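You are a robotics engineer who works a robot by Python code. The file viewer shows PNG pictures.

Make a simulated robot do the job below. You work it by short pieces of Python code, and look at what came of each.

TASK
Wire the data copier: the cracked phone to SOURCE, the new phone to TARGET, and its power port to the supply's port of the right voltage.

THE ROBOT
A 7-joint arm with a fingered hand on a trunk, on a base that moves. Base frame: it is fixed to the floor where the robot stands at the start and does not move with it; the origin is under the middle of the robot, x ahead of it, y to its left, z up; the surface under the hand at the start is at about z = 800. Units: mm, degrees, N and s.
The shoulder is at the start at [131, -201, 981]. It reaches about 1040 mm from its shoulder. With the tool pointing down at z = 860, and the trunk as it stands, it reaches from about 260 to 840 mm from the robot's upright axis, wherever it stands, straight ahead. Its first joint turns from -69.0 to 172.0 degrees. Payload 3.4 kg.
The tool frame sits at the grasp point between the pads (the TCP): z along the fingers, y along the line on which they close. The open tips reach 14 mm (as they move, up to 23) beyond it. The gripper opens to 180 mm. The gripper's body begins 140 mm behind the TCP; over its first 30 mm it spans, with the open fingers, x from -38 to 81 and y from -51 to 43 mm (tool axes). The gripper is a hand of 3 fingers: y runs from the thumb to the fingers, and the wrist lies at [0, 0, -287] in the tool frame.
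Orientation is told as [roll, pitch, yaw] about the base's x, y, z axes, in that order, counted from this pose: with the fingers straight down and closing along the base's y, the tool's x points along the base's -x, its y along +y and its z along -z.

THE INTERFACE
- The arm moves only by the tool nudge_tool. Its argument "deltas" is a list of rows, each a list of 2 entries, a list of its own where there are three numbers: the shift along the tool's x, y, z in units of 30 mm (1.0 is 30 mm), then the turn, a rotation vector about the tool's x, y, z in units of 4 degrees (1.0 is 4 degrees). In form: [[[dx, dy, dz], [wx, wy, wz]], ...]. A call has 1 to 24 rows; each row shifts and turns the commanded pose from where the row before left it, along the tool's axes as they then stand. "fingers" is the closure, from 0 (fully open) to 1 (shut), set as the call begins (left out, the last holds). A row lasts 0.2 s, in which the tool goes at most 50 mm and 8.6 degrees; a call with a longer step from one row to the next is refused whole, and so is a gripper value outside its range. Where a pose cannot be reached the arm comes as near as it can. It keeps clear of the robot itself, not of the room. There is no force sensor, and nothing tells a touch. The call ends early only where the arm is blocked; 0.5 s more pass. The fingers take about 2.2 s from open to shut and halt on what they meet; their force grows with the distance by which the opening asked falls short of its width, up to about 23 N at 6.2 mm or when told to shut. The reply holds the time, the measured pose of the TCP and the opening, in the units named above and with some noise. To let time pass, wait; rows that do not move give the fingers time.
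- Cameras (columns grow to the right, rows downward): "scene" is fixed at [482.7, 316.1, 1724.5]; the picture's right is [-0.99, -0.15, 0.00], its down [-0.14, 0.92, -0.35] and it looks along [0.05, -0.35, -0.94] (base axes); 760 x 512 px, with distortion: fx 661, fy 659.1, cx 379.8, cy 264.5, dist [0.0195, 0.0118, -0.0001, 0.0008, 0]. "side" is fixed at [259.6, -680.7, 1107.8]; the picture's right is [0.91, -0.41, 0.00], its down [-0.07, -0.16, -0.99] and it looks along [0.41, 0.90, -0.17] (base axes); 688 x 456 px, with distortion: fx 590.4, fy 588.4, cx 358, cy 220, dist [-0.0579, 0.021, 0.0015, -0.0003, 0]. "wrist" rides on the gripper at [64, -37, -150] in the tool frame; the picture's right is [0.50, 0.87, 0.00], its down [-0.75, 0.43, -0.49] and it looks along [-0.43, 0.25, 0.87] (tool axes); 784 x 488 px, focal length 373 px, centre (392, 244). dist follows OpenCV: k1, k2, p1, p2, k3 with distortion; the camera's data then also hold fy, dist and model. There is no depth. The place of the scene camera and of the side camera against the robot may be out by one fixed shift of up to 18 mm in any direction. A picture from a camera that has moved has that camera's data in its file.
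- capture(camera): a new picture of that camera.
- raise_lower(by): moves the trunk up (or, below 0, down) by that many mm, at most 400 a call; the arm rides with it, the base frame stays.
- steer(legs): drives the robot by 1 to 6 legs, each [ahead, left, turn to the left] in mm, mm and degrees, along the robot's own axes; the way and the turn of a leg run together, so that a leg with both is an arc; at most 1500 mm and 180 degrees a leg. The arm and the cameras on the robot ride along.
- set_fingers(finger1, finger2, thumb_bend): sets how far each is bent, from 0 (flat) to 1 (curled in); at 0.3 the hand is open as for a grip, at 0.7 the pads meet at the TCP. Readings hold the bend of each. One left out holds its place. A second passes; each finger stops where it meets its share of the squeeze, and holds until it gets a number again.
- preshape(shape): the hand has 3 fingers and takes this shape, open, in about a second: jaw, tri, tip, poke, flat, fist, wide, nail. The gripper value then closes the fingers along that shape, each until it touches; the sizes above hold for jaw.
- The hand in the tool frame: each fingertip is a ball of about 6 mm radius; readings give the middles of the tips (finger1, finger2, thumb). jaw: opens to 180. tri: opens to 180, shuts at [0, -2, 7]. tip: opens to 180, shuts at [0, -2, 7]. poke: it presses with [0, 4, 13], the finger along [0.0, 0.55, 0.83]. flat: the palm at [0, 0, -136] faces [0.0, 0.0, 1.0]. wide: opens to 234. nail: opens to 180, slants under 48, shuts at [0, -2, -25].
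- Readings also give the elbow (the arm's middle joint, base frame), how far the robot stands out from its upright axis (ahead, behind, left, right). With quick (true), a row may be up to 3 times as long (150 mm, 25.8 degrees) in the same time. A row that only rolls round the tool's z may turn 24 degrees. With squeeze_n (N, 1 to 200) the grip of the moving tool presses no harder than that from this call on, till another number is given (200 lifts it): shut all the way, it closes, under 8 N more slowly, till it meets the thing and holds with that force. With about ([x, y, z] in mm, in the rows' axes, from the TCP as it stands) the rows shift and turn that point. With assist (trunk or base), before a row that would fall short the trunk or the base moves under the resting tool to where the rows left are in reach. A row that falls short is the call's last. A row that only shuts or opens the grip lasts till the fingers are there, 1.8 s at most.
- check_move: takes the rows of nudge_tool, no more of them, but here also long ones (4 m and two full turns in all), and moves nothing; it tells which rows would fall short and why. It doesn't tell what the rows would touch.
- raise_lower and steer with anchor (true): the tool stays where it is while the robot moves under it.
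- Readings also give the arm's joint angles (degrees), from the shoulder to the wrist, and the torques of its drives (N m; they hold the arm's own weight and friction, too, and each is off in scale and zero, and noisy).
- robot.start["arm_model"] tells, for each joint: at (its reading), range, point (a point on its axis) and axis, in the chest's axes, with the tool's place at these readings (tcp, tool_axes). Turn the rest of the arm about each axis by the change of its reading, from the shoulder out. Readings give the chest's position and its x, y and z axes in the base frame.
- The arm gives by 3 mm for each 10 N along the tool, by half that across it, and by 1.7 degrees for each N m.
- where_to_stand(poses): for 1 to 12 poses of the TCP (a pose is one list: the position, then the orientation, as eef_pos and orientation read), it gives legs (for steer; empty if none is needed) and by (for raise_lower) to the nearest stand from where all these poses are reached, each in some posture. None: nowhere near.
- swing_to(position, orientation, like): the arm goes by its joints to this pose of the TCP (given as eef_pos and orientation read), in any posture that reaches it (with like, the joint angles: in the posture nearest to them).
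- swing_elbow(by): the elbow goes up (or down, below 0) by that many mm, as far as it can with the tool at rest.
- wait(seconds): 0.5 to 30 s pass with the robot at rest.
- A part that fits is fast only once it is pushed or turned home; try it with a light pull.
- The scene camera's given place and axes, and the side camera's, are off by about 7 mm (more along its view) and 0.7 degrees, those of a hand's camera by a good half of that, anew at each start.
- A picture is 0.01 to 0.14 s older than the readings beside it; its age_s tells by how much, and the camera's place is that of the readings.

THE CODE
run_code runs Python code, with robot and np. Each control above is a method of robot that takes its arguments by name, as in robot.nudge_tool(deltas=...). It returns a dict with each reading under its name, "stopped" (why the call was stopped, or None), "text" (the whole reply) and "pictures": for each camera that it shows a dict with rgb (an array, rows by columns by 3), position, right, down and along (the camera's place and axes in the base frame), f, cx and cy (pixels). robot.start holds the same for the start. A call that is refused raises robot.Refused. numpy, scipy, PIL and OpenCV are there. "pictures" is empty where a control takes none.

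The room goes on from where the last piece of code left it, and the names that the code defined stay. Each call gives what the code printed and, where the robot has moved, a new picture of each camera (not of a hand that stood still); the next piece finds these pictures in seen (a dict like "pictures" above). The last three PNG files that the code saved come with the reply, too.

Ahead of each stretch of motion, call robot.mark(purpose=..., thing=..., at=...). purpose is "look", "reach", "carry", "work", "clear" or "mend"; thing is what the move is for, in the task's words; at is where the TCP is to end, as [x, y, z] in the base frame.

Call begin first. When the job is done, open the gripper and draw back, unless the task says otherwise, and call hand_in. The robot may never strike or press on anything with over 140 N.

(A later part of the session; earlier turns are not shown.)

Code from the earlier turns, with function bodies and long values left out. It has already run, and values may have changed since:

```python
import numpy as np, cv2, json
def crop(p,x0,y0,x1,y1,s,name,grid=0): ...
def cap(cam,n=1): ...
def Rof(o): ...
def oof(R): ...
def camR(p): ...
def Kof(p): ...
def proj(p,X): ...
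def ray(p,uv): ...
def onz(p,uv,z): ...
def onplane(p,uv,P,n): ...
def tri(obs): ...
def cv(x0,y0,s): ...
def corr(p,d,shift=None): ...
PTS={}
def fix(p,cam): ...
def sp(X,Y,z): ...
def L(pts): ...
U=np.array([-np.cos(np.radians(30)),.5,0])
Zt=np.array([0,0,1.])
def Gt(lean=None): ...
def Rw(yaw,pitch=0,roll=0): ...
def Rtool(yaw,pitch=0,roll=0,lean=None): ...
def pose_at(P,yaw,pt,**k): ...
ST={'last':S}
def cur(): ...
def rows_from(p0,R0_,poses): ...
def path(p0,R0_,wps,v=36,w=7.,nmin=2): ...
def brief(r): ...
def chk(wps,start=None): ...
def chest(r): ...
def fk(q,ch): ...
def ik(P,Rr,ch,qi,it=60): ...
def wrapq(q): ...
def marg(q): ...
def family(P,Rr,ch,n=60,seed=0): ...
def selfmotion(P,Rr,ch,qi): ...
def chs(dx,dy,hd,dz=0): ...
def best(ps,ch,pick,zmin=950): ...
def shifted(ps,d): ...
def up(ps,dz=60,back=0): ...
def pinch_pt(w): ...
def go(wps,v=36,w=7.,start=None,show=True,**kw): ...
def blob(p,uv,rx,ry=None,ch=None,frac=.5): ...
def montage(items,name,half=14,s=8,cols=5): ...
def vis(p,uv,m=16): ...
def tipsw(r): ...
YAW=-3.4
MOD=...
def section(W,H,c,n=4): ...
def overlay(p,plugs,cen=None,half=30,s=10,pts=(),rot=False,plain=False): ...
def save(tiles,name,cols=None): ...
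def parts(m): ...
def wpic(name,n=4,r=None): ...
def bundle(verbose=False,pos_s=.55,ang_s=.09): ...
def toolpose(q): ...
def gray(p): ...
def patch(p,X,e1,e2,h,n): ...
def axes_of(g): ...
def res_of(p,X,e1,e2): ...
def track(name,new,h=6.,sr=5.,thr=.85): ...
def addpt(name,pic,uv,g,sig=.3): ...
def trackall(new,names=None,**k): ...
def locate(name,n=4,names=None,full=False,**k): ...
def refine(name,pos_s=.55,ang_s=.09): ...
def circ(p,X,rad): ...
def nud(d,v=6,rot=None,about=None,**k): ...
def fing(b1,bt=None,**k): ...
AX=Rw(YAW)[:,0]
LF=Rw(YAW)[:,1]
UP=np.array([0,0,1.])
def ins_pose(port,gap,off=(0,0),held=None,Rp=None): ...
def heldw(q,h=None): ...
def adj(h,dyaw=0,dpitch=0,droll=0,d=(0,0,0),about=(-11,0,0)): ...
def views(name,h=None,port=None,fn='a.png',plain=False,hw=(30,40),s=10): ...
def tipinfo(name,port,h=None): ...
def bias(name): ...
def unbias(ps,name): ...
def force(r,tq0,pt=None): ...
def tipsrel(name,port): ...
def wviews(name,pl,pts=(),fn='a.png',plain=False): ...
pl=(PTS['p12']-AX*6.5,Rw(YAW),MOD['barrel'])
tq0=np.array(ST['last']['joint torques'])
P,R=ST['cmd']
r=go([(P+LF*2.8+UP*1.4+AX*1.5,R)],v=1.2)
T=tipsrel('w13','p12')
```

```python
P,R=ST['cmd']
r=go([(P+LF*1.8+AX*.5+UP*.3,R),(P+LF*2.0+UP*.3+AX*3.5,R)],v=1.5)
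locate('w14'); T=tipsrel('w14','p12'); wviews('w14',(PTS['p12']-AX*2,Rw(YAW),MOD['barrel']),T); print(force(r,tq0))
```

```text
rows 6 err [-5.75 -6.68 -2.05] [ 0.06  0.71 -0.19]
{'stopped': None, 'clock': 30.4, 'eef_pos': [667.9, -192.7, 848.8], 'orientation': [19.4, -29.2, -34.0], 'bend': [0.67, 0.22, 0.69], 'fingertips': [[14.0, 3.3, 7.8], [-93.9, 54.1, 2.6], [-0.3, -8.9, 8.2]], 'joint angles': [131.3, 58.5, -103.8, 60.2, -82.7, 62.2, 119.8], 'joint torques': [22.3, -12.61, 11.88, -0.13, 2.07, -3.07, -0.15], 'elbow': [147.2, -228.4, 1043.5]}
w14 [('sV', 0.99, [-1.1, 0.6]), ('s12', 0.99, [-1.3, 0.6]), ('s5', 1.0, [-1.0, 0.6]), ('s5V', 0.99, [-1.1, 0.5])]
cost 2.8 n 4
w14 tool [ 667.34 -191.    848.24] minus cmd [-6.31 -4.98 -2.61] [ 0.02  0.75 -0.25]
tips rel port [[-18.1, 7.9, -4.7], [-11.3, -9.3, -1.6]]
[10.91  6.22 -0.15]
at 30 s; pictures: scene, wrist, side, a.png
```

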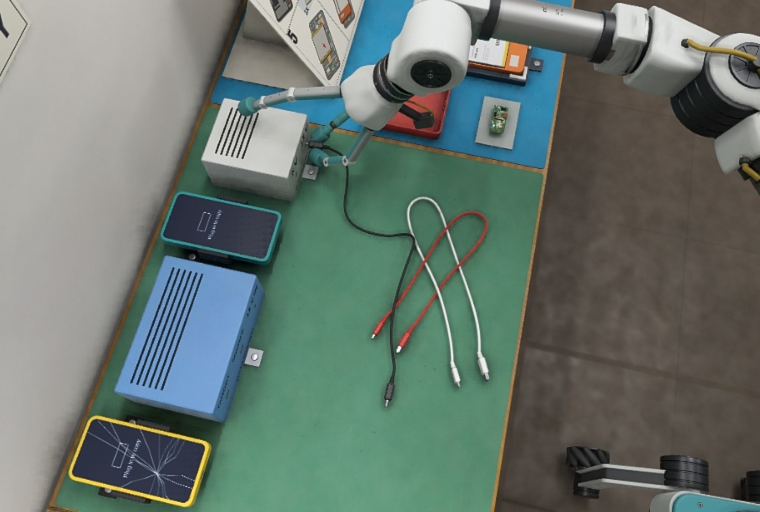

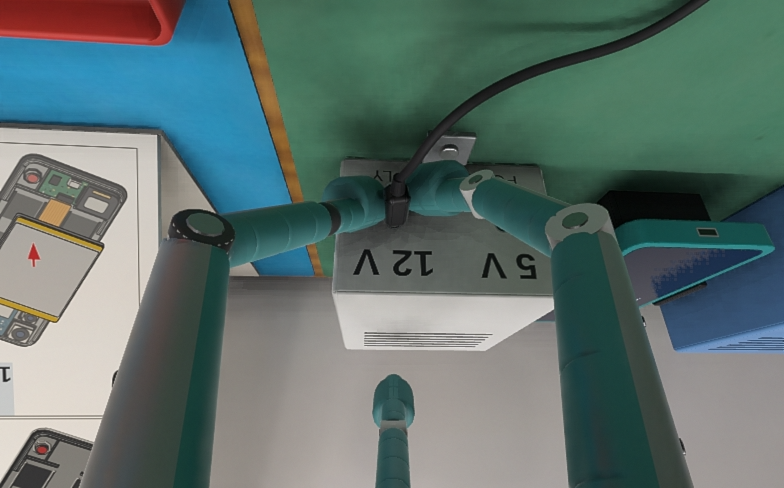

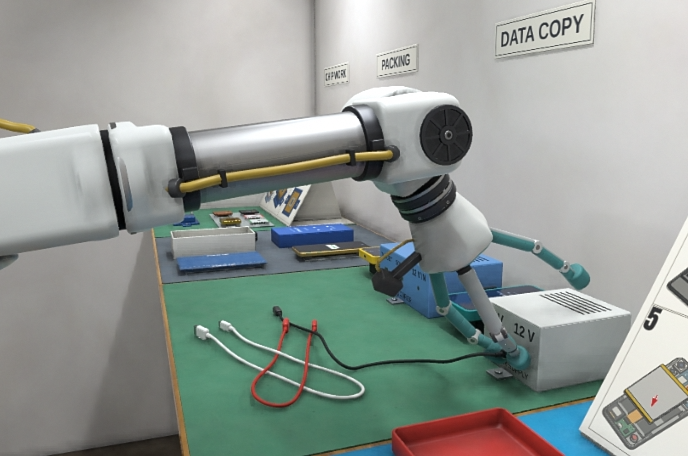

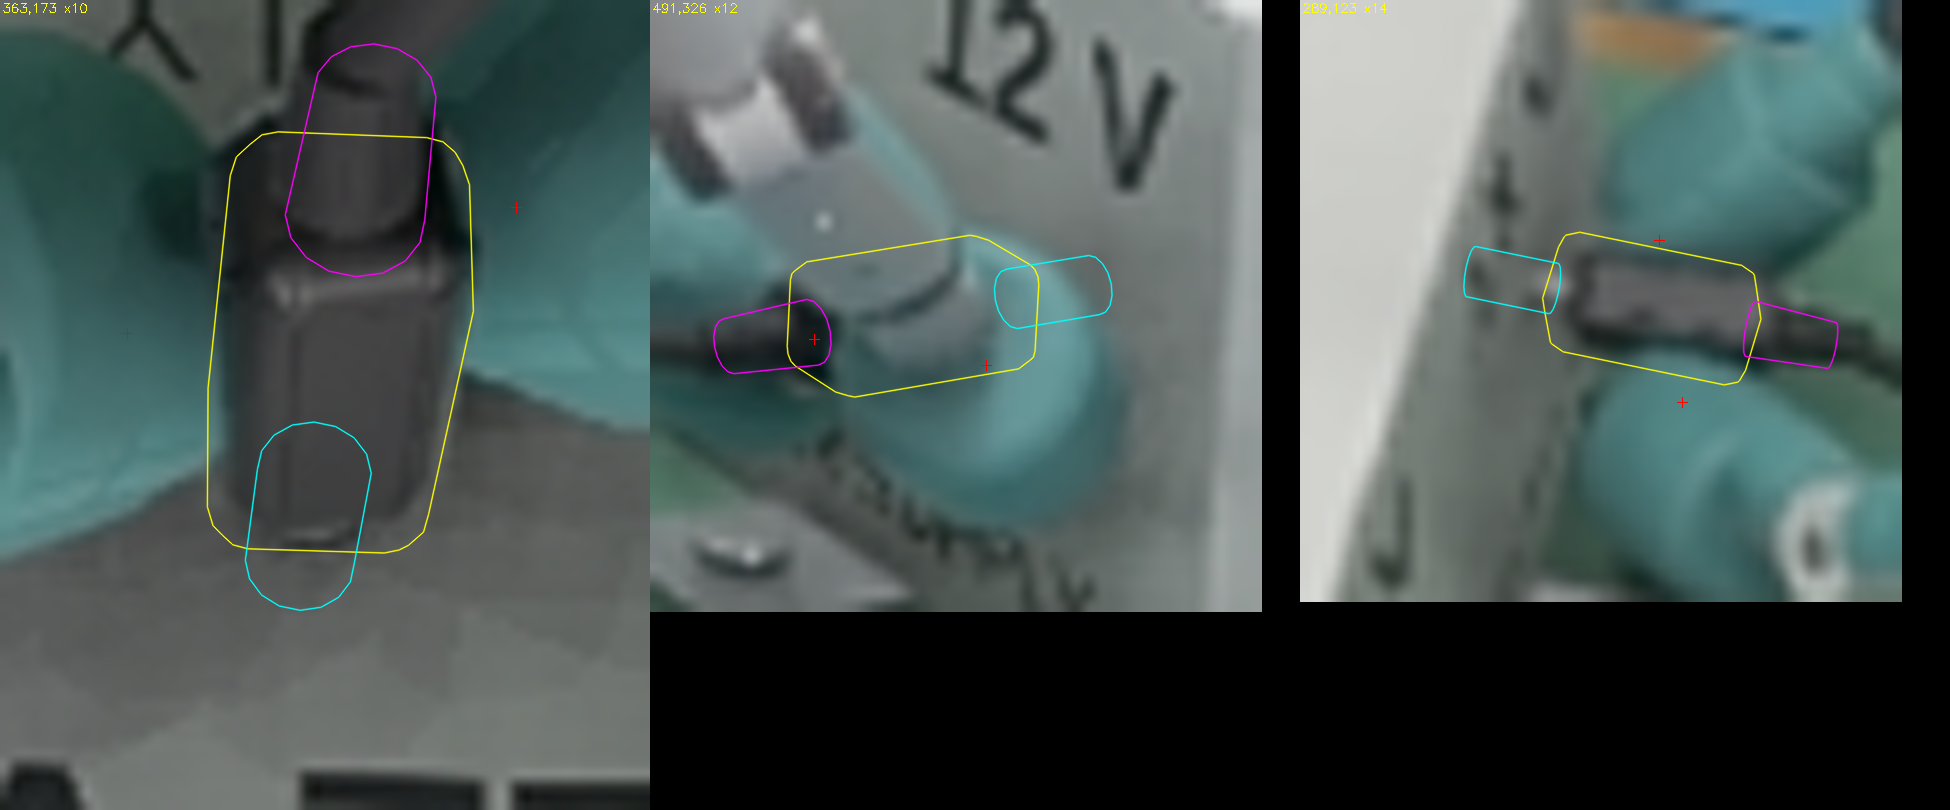

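```python
def pp(r_): return -.5*r_*U+Zt*7.2
def at_port(port,f,l,h,r_,yaw=0,lean=None):
    R=Rtool(YAW+yaw,lean=lean); return PTS[port]+AX*f+LF*l+UP*h-R@pp(r_),R
robot.mark(purpose='mend',thing='move the fingertips behind the power plug',at=at_port('p12',-35,0,5.5,6.7)[0].round().tolist())
P,R=ST['cmd']
go([(P-AX*7-LF*4.5,R)],v=5,show=False)
fing(.664)
t=at_port('p12',-35,0,5.5,6.7); r=go([(t[0]+[1.3,.4,2.4],t[1])],v=8)
tq0=np.array(r['joint torques'])
locate('w15'); T=tipsrel('w15','p12'); wviews('w15',(PTS['p12']-AX*4.5,Rw(YAW),MOD['barrel']),T); wviews('w15',(PTS['p12']-AX*4.5,Rw(YAW),MOD['barrel']),T,fn='b.png',plain=True)
```

```text
rows 3 err [ 0.11 -3.61 -1.55] [ 0.16  0.4  -0.14]
bend [0.66, 0.22, 0.66] tips [[12.8, 8.1, 7.1], [0.4, -16.0, 7.1]] centres 27.1 tq [20.46, -5.22, 9.03, -2.0, 0.76, -0.4, -0.1] None
rows 5 err [-0.19 -0.23 -0.1 ] [ 0.19  0.09 -0.17]
{'stopped': None, 'clock': 33.6, 'eef_pos': [645.3, -187.8, 856.3], 'orientation': [19.4, -29.6, -38.8], 'bend': [0.66, 0.22, 0.66], 'fingertips': [[12.8, 8.1, 7.1], [-93.9, 54.1, 2.6], [0.2, -15.3, 7.3]], 'joint angles': [134.4, 61.9, -104.8, 68.4, -88.3, 63.5, 130.2], 'joint torques': [20.33, -6.32, 9.36, -1.7, 0.49, -0.47, -0.03], 'elbow': [131.4, -239.9, 1051.0]}
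w15 [('p5', 0.98, [-1.1, 0.5]), ('sV', 0.99, [-1.2, 0.4]), ('s12', 0.99, [-1.4, 0.4]), ('s5', 0.99, [-1.2, 0.5]), ('s5V', 0.99, [-1.2, 0.3])]
cost 3.3 n 5
w15 tool [ 644.7  -187.27  855.16] minus cmd [-0.79  0.3  -1.24] [ 0.17  0.09 -0.09]
tips rel port [[-37.6, 14.2, 4.7], [-38.2, -12.4, 4.0]]
at 34 s; pictures: scene, wrist, side, a.png, b.png
```

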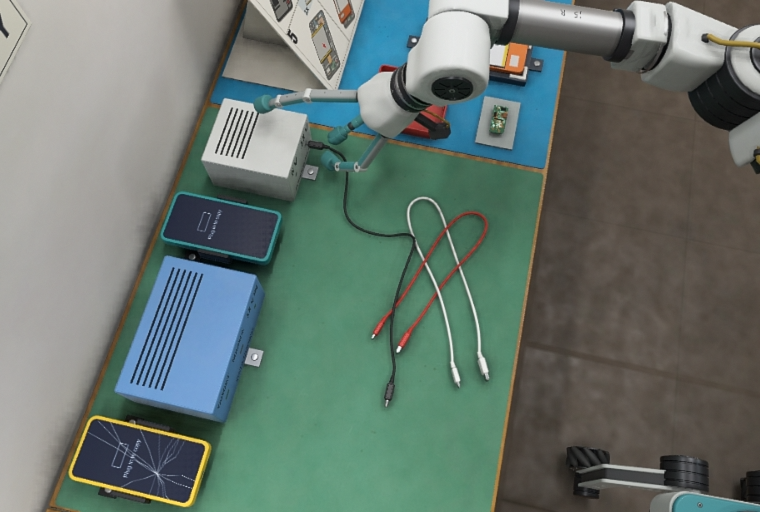

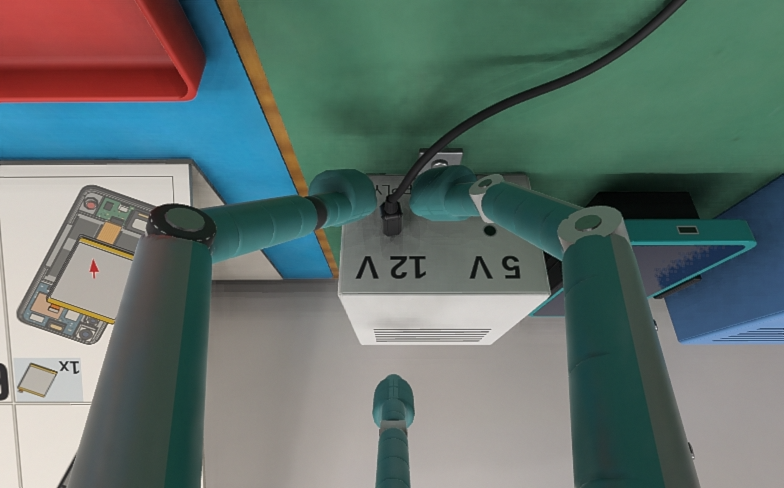

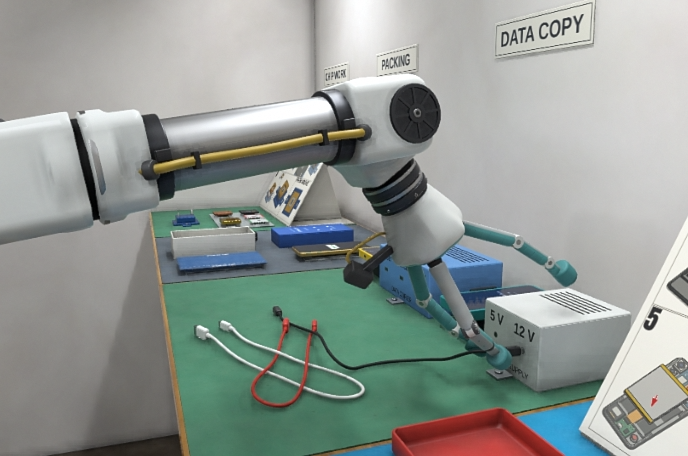

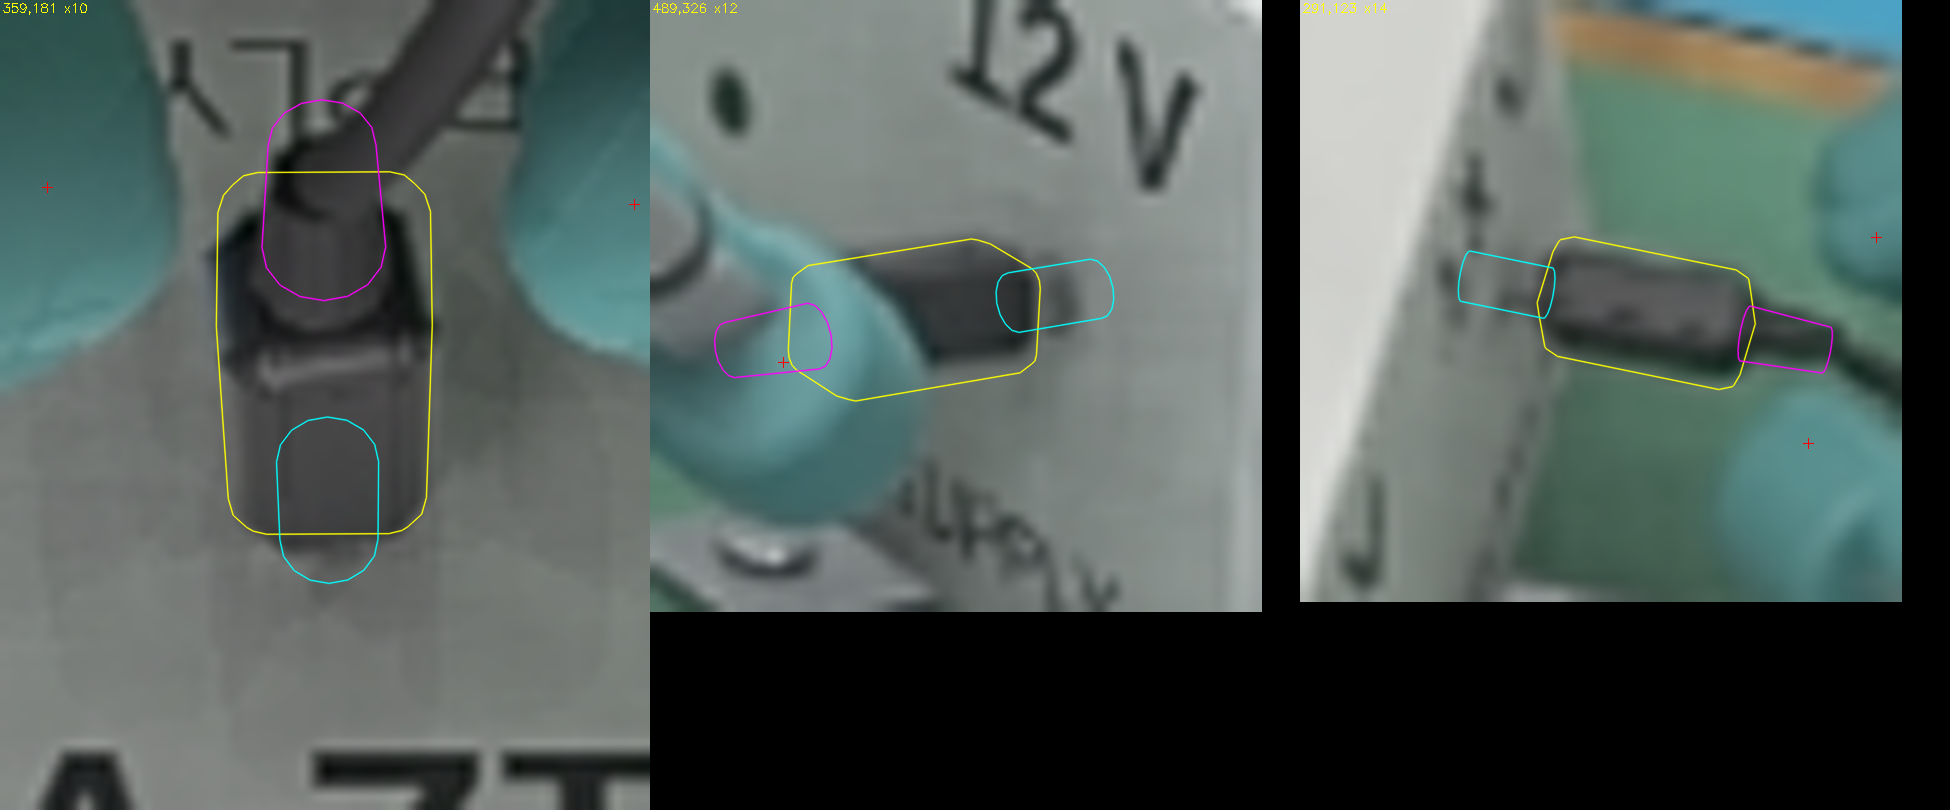

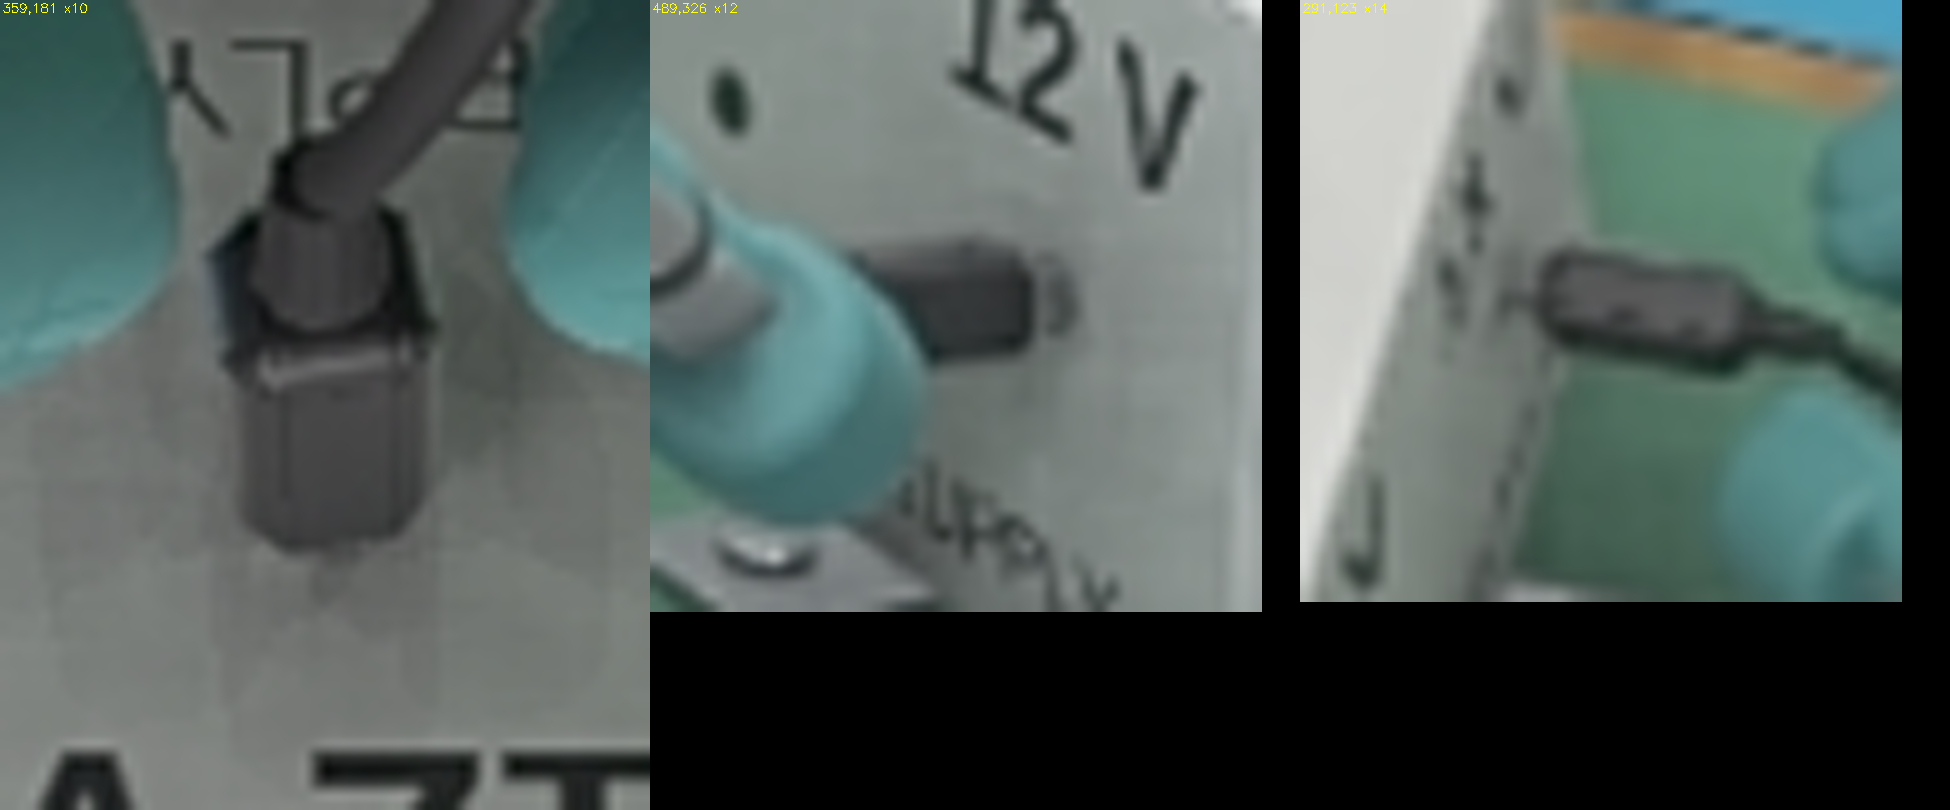

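```python
fing(.70)
robot.mark(purpose='work',thing="push the power plug home in the supply's 12 V port",at=at_port('p12',-27.5,0,6,6.7)[0].round().tolist())
P,R=ST['cmd']
r=go([(P+AX*2-LF*.7-UP*.5,R),(P+AX*8+LF*1.5-UP*.5,R)],v=2)
locate('w16'); T=tipsrel('w16','p12'); wviews('w16',(PTS['p12']-AX*2,Rw(YAW),MOD['barrel']),T); print(force(r,tq0))
```

```text
bend [0.7, 0.22, 0.71] tips [[5.5, 3.1, 7.0], [0.1, -6.1, 6.6]] centres 10.68 tq [19.61, -6.95, 9.32, -1.78, 0.6, -0.35, -0.05] None
rows 7 err [-1.37 -1.26  1.1 ] [ 0.13 -0.12 -0.22]
{'stopped': None, 'clock': 37.0, 'eef_pos': [652.2, -187.8, 857.0], 'orientation': [19.5, -29.8, -38.9], 'bend': [0.7, 0.22, 0.7], 'fingertips': [[4.8, 5.0, 7.1], [-93.9, 54.1, 2.6], [-0.3, -7.3, 7.8]], 'joint angles': [133.8, 60.7, -104.5, 66.3, -87.9, 63.3, 129.3], 'joint torques': [18.6, -7.95, 8.36, -0.19, 1.01, -0.48, 0.01], 'elbow': [133.1, -236.3, 1050.2]}
w16 [('sV', 0.99, [0.5, 0.2]), ('s12', 0.98, [0.3, 0.2]), ('s5V', 0.99, [0.4, 0.2])]
cost 0.7 n 3
w16 tool [ 652.21 -188.2   856.65] minus cmd [-1.36 -1.66  0.75] [ 0.09 -0.08 -0.28]
tips rel port [[-25.6, 7.0, 9.2], [-26.7, -6.2, 7.6]]
[ 1.65  2.75 -3.21]
at 37 s; pictures: scene, wrist, side, a.png
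```

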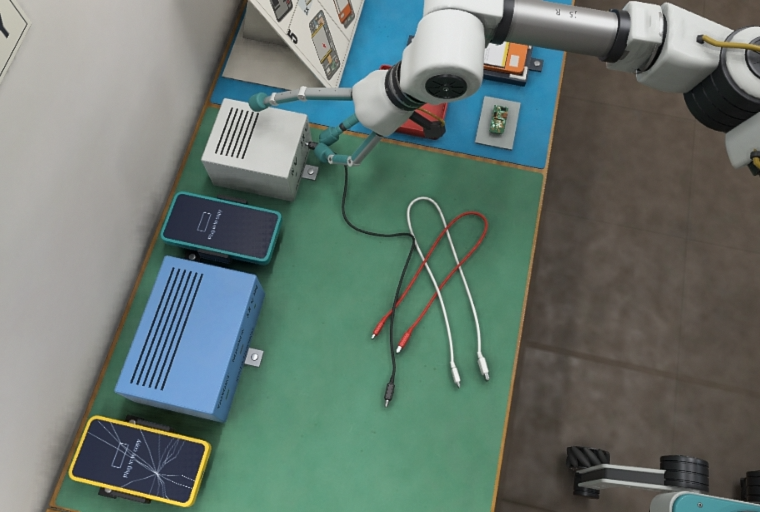

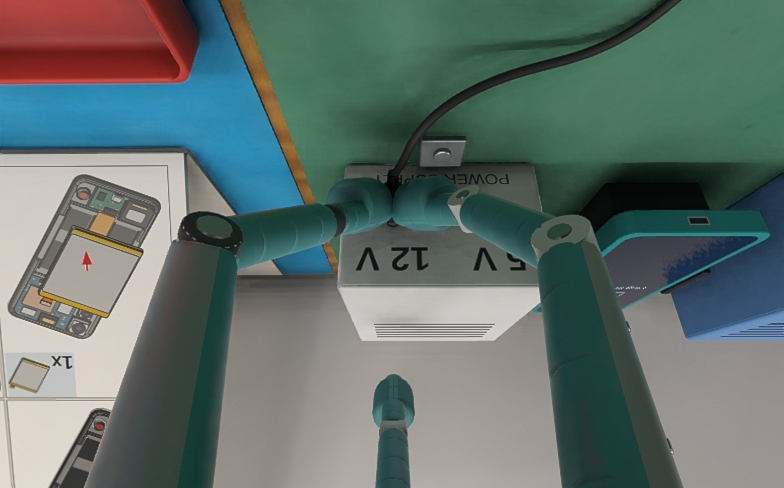

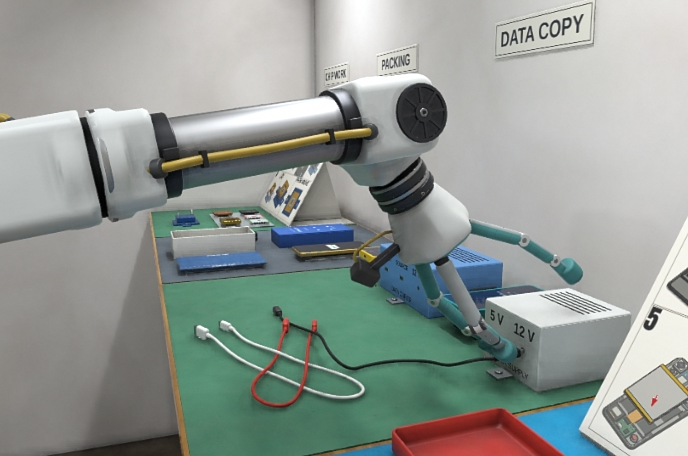

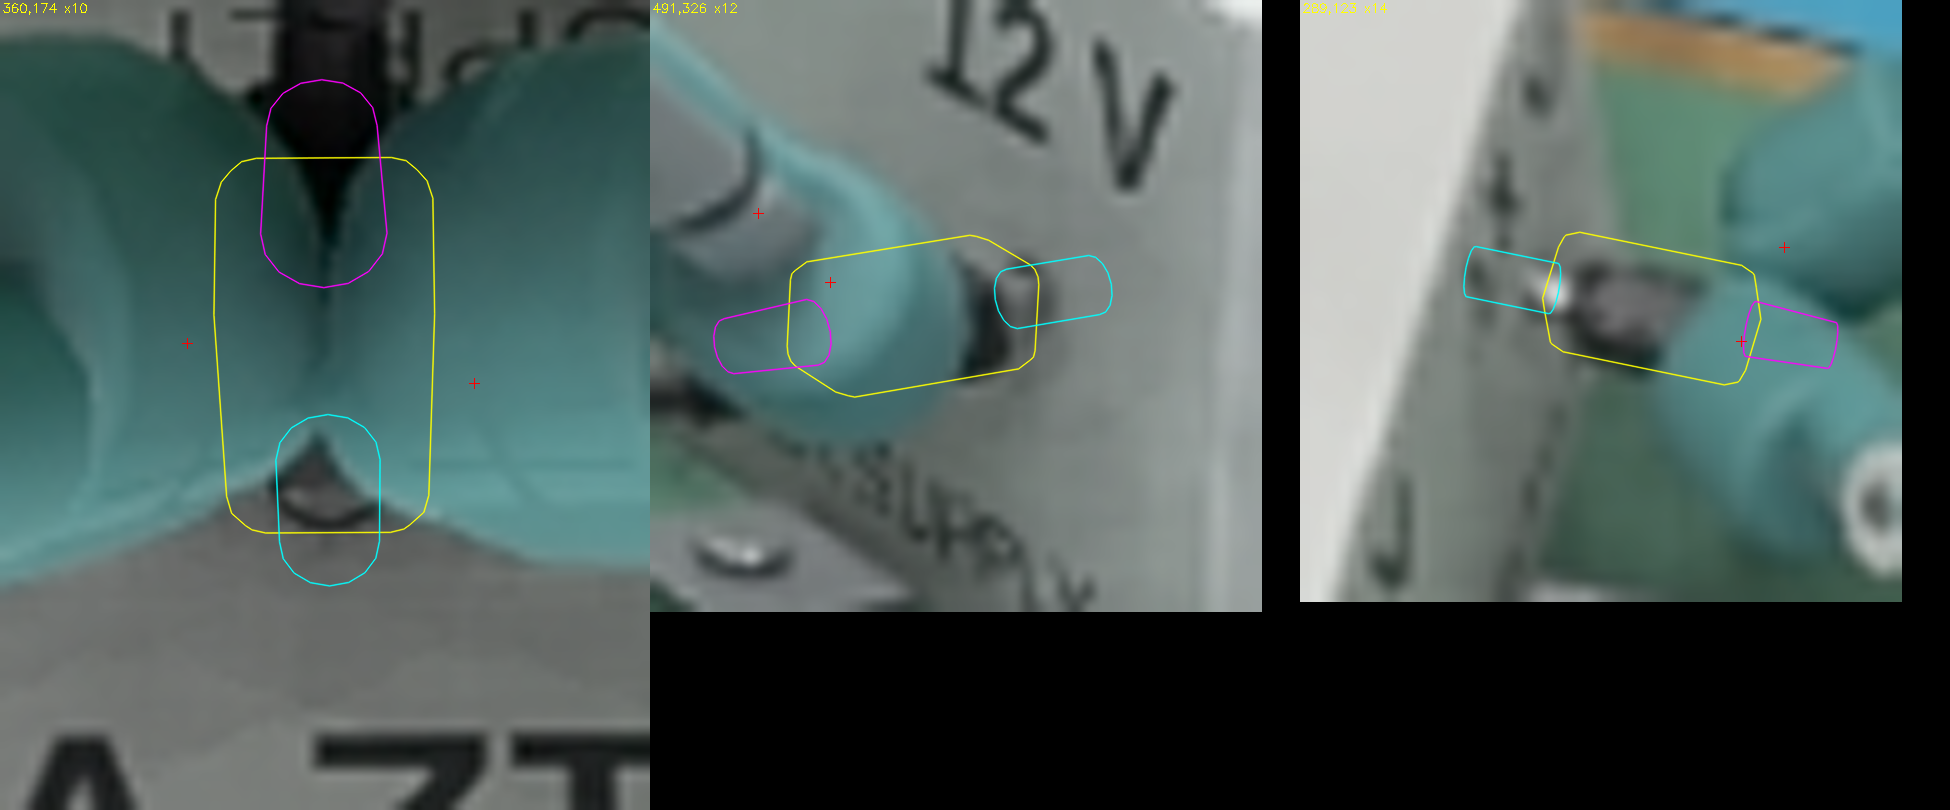

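```python
robot.mark(purpose='mend',thing='take the load off the tilted power plug',at=(ST['cmd'][0]-AX*8).round().tolist())
fing(.664)
locate('w17'); T=tipsrel('w17','p12'); wviews('w17',(PTS['p12']-AX*4.5,Rw(YAW),MOD['barrel']),T); print(force(ST['last'],tq0))
```

```text
bend [0.66, 0.22, 0.66] tips [[14.1, 7.6, 6.3], [-0.1, -14.7, 7.9]] centres 26.49 tq [20.4, -5.99, 9.27, -1.81, 0.56, -0.36, -0.07] None
w17 [('sV', 0.99, [-0.9, 0.2]), ('s12', 0.99, [-1.1, 0.2]), ('s5', 0.99, [-0.9, 0.2]), ('s5V', 0.99, [-1.0, 0.1])]
cost 1.7 n 4
w17 tool [ 653.11 -186.74  854.66] minus cmd [-0.46 -0.2  -1.24] [ 0.21  0.03 -0.08]
tips rel port [[-30.8, 15.4, 4.0], [-29.0, -11.0, 3.3]]
[-0.65  0.01  0.24]
at 38 s; pictures: scene, wrist, side, a.png
```

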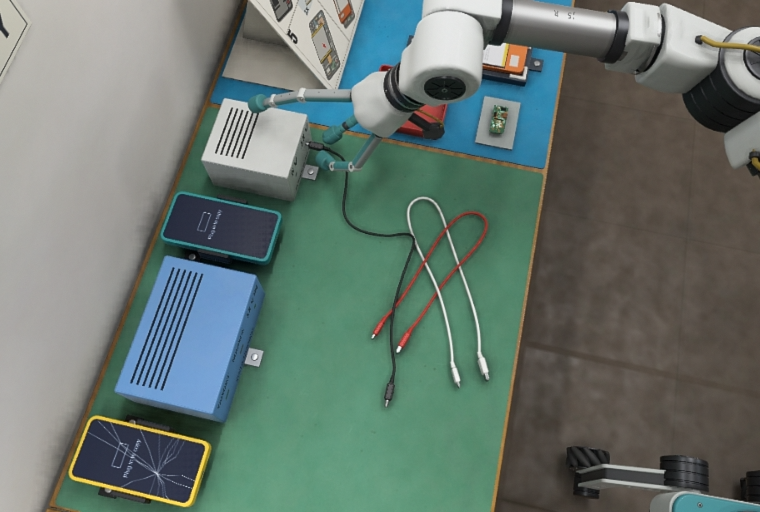

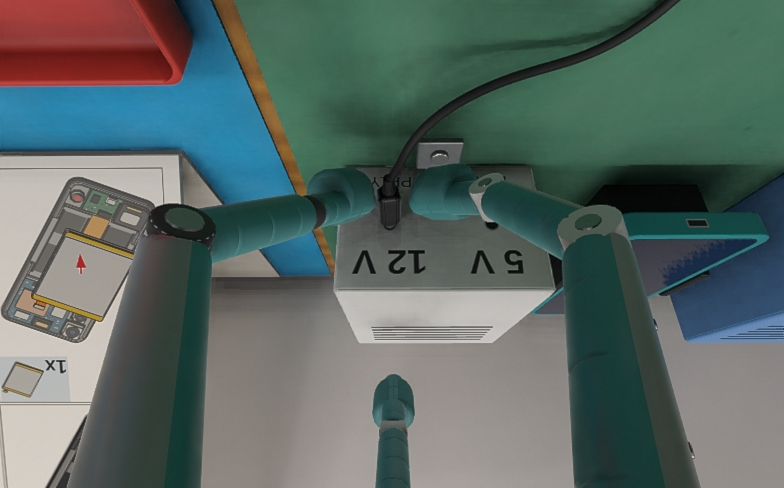

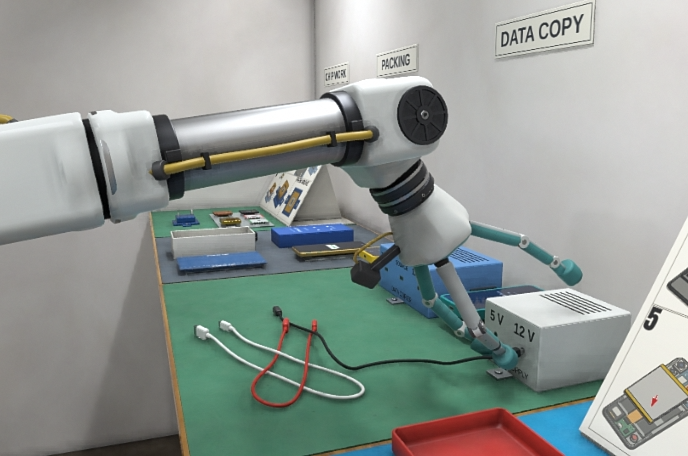

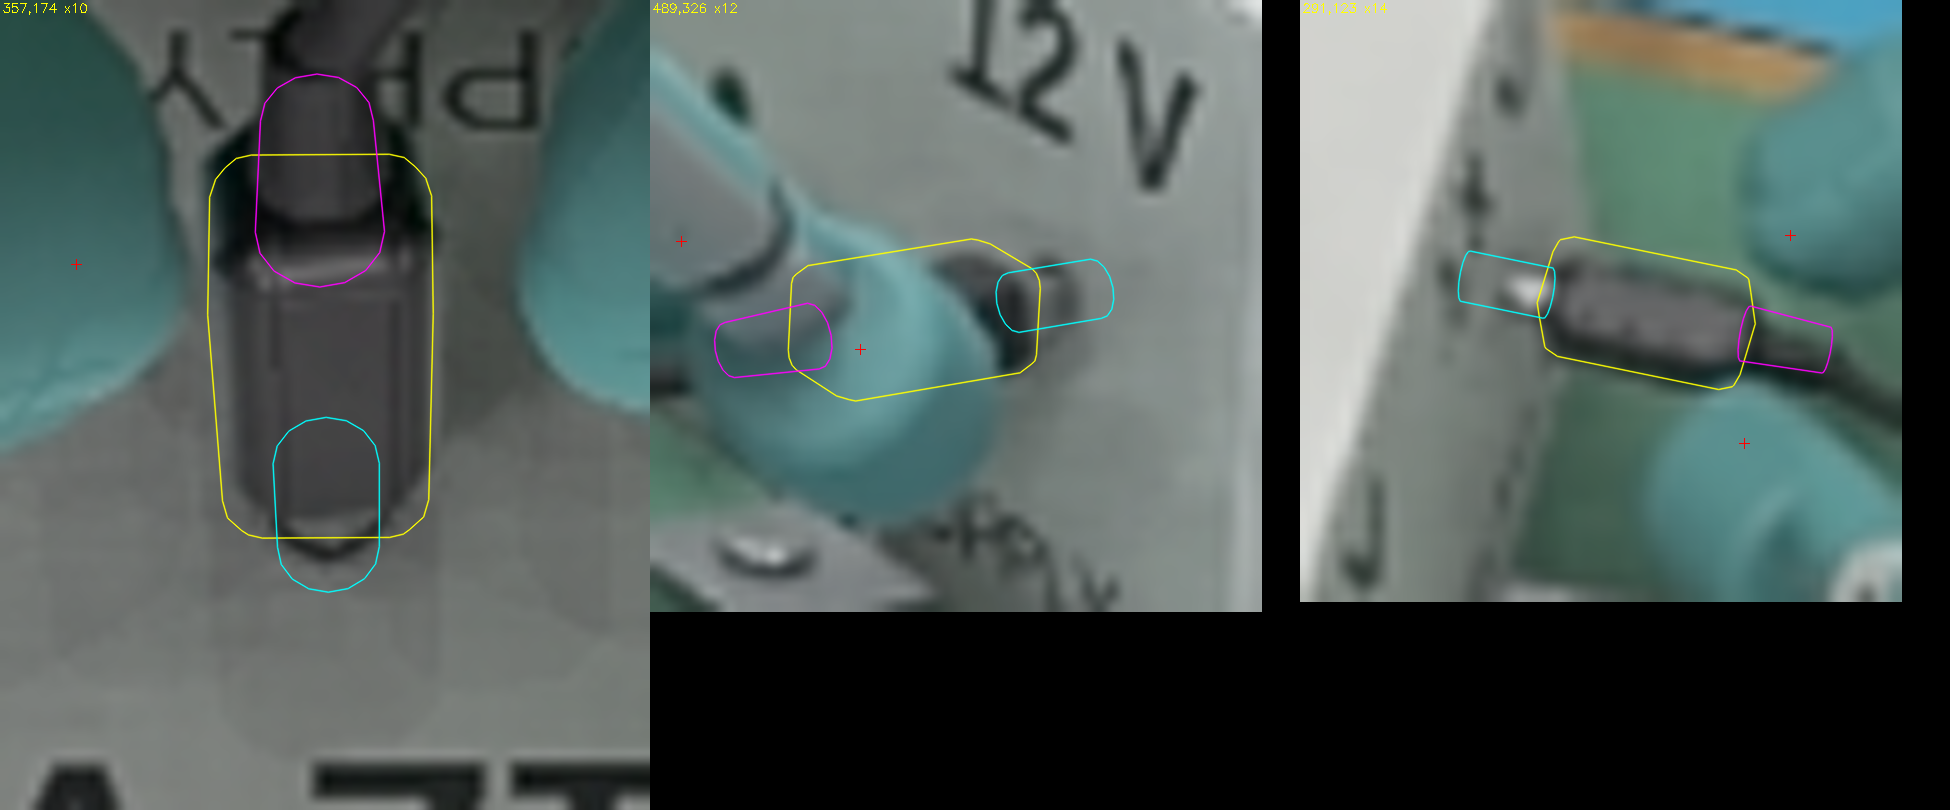

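```python
t=at_port('p12',-33,0,-4.3,9.3); r=go([(t[0]+[.8,.2,1.8],t[1])],v=5,show=False)
tq0=np.array(r['joint torques'])
fing(.69)
P,R=ST['cmd']
r=go([(P+UP*3.6,R)],v=3)
locate('w18'); T=tipsrel('w18','p12'); wviews('w18',(PTS['p12']-AX*4.5,Rw(YAW),MOD['barrel']),T); print(force(r,tq0))
```

```text
rows 5 err [ 0.45 -1.15 -0.14] [ 0.12  0.01 -0.17]
bend [0.69, 0.22, 0.69] tips [[8.2, 4.7, 7.5], [0.0, -9.1, 7.3]] centres 16.05 tq [20.67, -6.64, 9.42, -1.9, 0.48, -0.63, -0.05] None
rows 3 err [-1.05 -1.05 -0.14] [ 0.19  0.09 -0.17]
{'stopped': None, 'clock': 41.9, 'eef_pos': [647.0, -189.0, 850.2], 'orientation': [19.4, -29.6, -38.8], 'bend': [0.69, 0.22, 0.69], 'fingertips': [[8.7, 4.2, 7.3], [-93.9, 54.1, 2.6], [0.0, -9.0, 8.3]], 'joint angles': [135.0, 61.6, -106.8, 68.1, -87.4, 62.2, 130.0], 'joint torques': [21.1, -6.89, 10.12, -2.62, 0.58, -0.76, -0.1], 'elbow': [127.9, -239.4, 1050.5]}
w18 [('sV', 0.99, [-1.3, 0.6]), ('s12', 0.99, [-1.4, 0.7]), ('s5', 0.99, [-1.2, 0.8]), ('s5V', 0.99, [-1.3, 0.6])]
cost 3.3 n 4
w18 tool [ 646.56 -187.44  849.85] minus cmd [-1.49  0.5  -0.5 ] [ 0.22  0.13 -0.09]
tips rel port [[-34.3, 8.7, 0.1], [-33.0, -7.1, -0.2]]
[ 0.51 -0.09  1.7 ]
at 42 s; pictures: scene, wrist, side, a.png
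```

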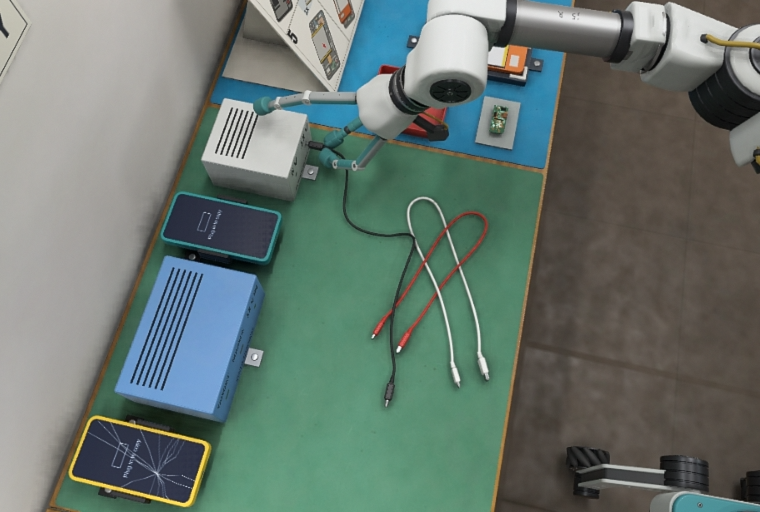

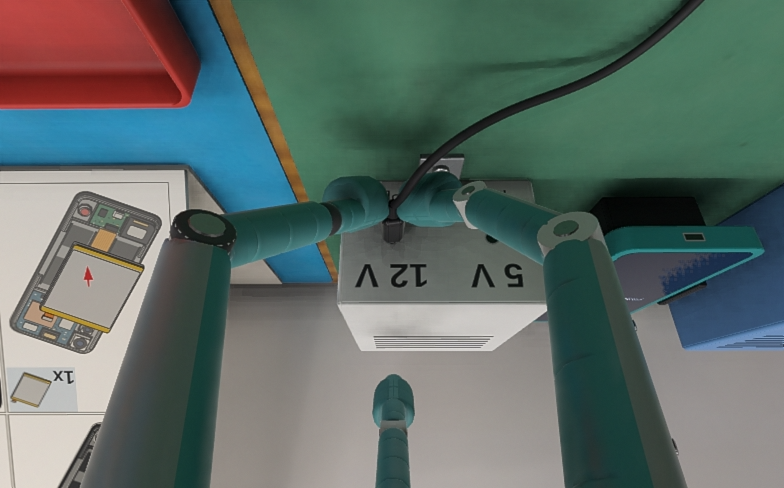

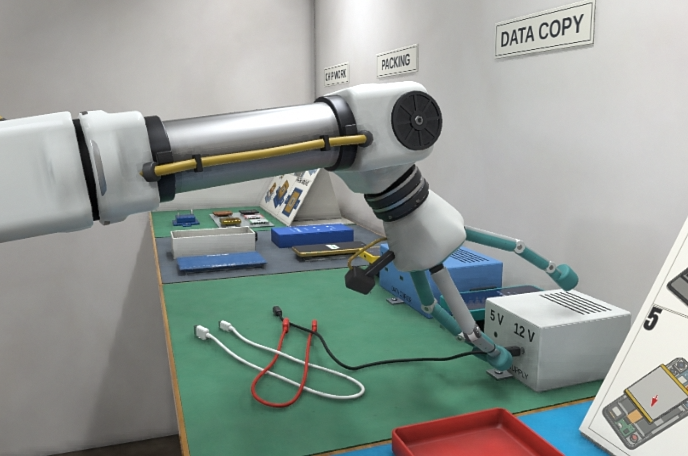

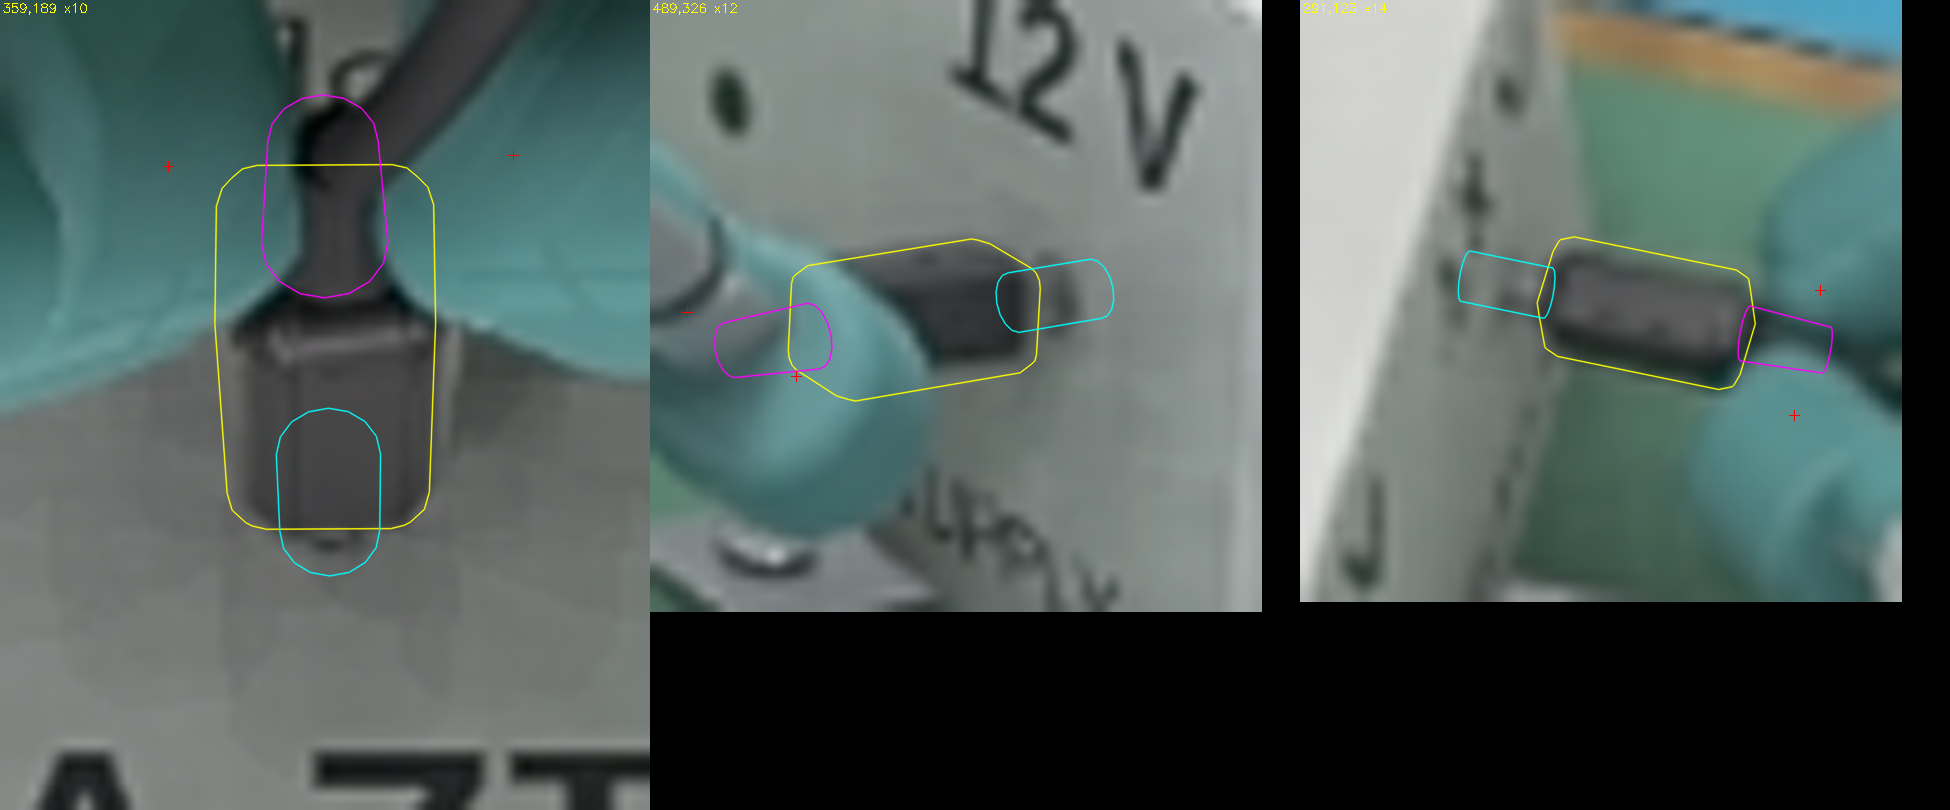

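```python
robot.mark(purpose='work',thing="push the power plug home in the supply's 12 V port",at=at_port('p12',-27.5,0,0,9.3)[0].round().tolist())
P,R=ST['cmd']
r=go([(P+AX*2-LF*.7,R),(P+AX*8+LF*1.3,R)],v=2)
locate('w19'); T=tipsrel('w19','p12'); wviews('w19',(PTS['p12']-AX*2,Rw(YAW),MOD['barrel']),T); print(force(r,tq0))
```

```text
rows 7 err [ 0.28 -0.78  0.36] [ 0.12  0.01 -0.07]
{'stopped': None, 'clock': 43.9, 'eef_pos': [656.4, -187.9, 850.7], 'orientation': [19.4, -29.7, -38.7], 'bend': [0.68, 0.22, 0.69], 'fingertips': [[7.8, 7.6, 8.6], [-93.9, 54.1, 2.6], [-0.2, -11.0, 8.2]], 'joint angles': [134.3, 60.2, -106.5, 65.8, -86.7, 62.0, 129.0], 'joint torques': [19.75, -6.72, 9.18, -2.17, 0.53, -0.37, 0.01], 'elbow': [136.5, -235.6, 1053.1]}
w19 [('sV', 0.99, [-0.2, 0.6]), ('s12', 0.99, [-0.3, 0.6]), ('s5', 0.99, [0.1, 0.7]), ('s5V', 1.0, [-0.0, 0.6])]
cost 2.0 n 4
w19 tool [ 656.47 -187.19  850.59] minus cmd [ 0.35 -0.07  0.25] [ 0.16  0.01 -0.05]
tips rel port [[-21.7, 12.0, 1.2], [-23.8, -8.1, 0.1]]
[ 0.17  0.05 -0.23]
at 44 s; pictures: scene, wrist, side, a.png
```

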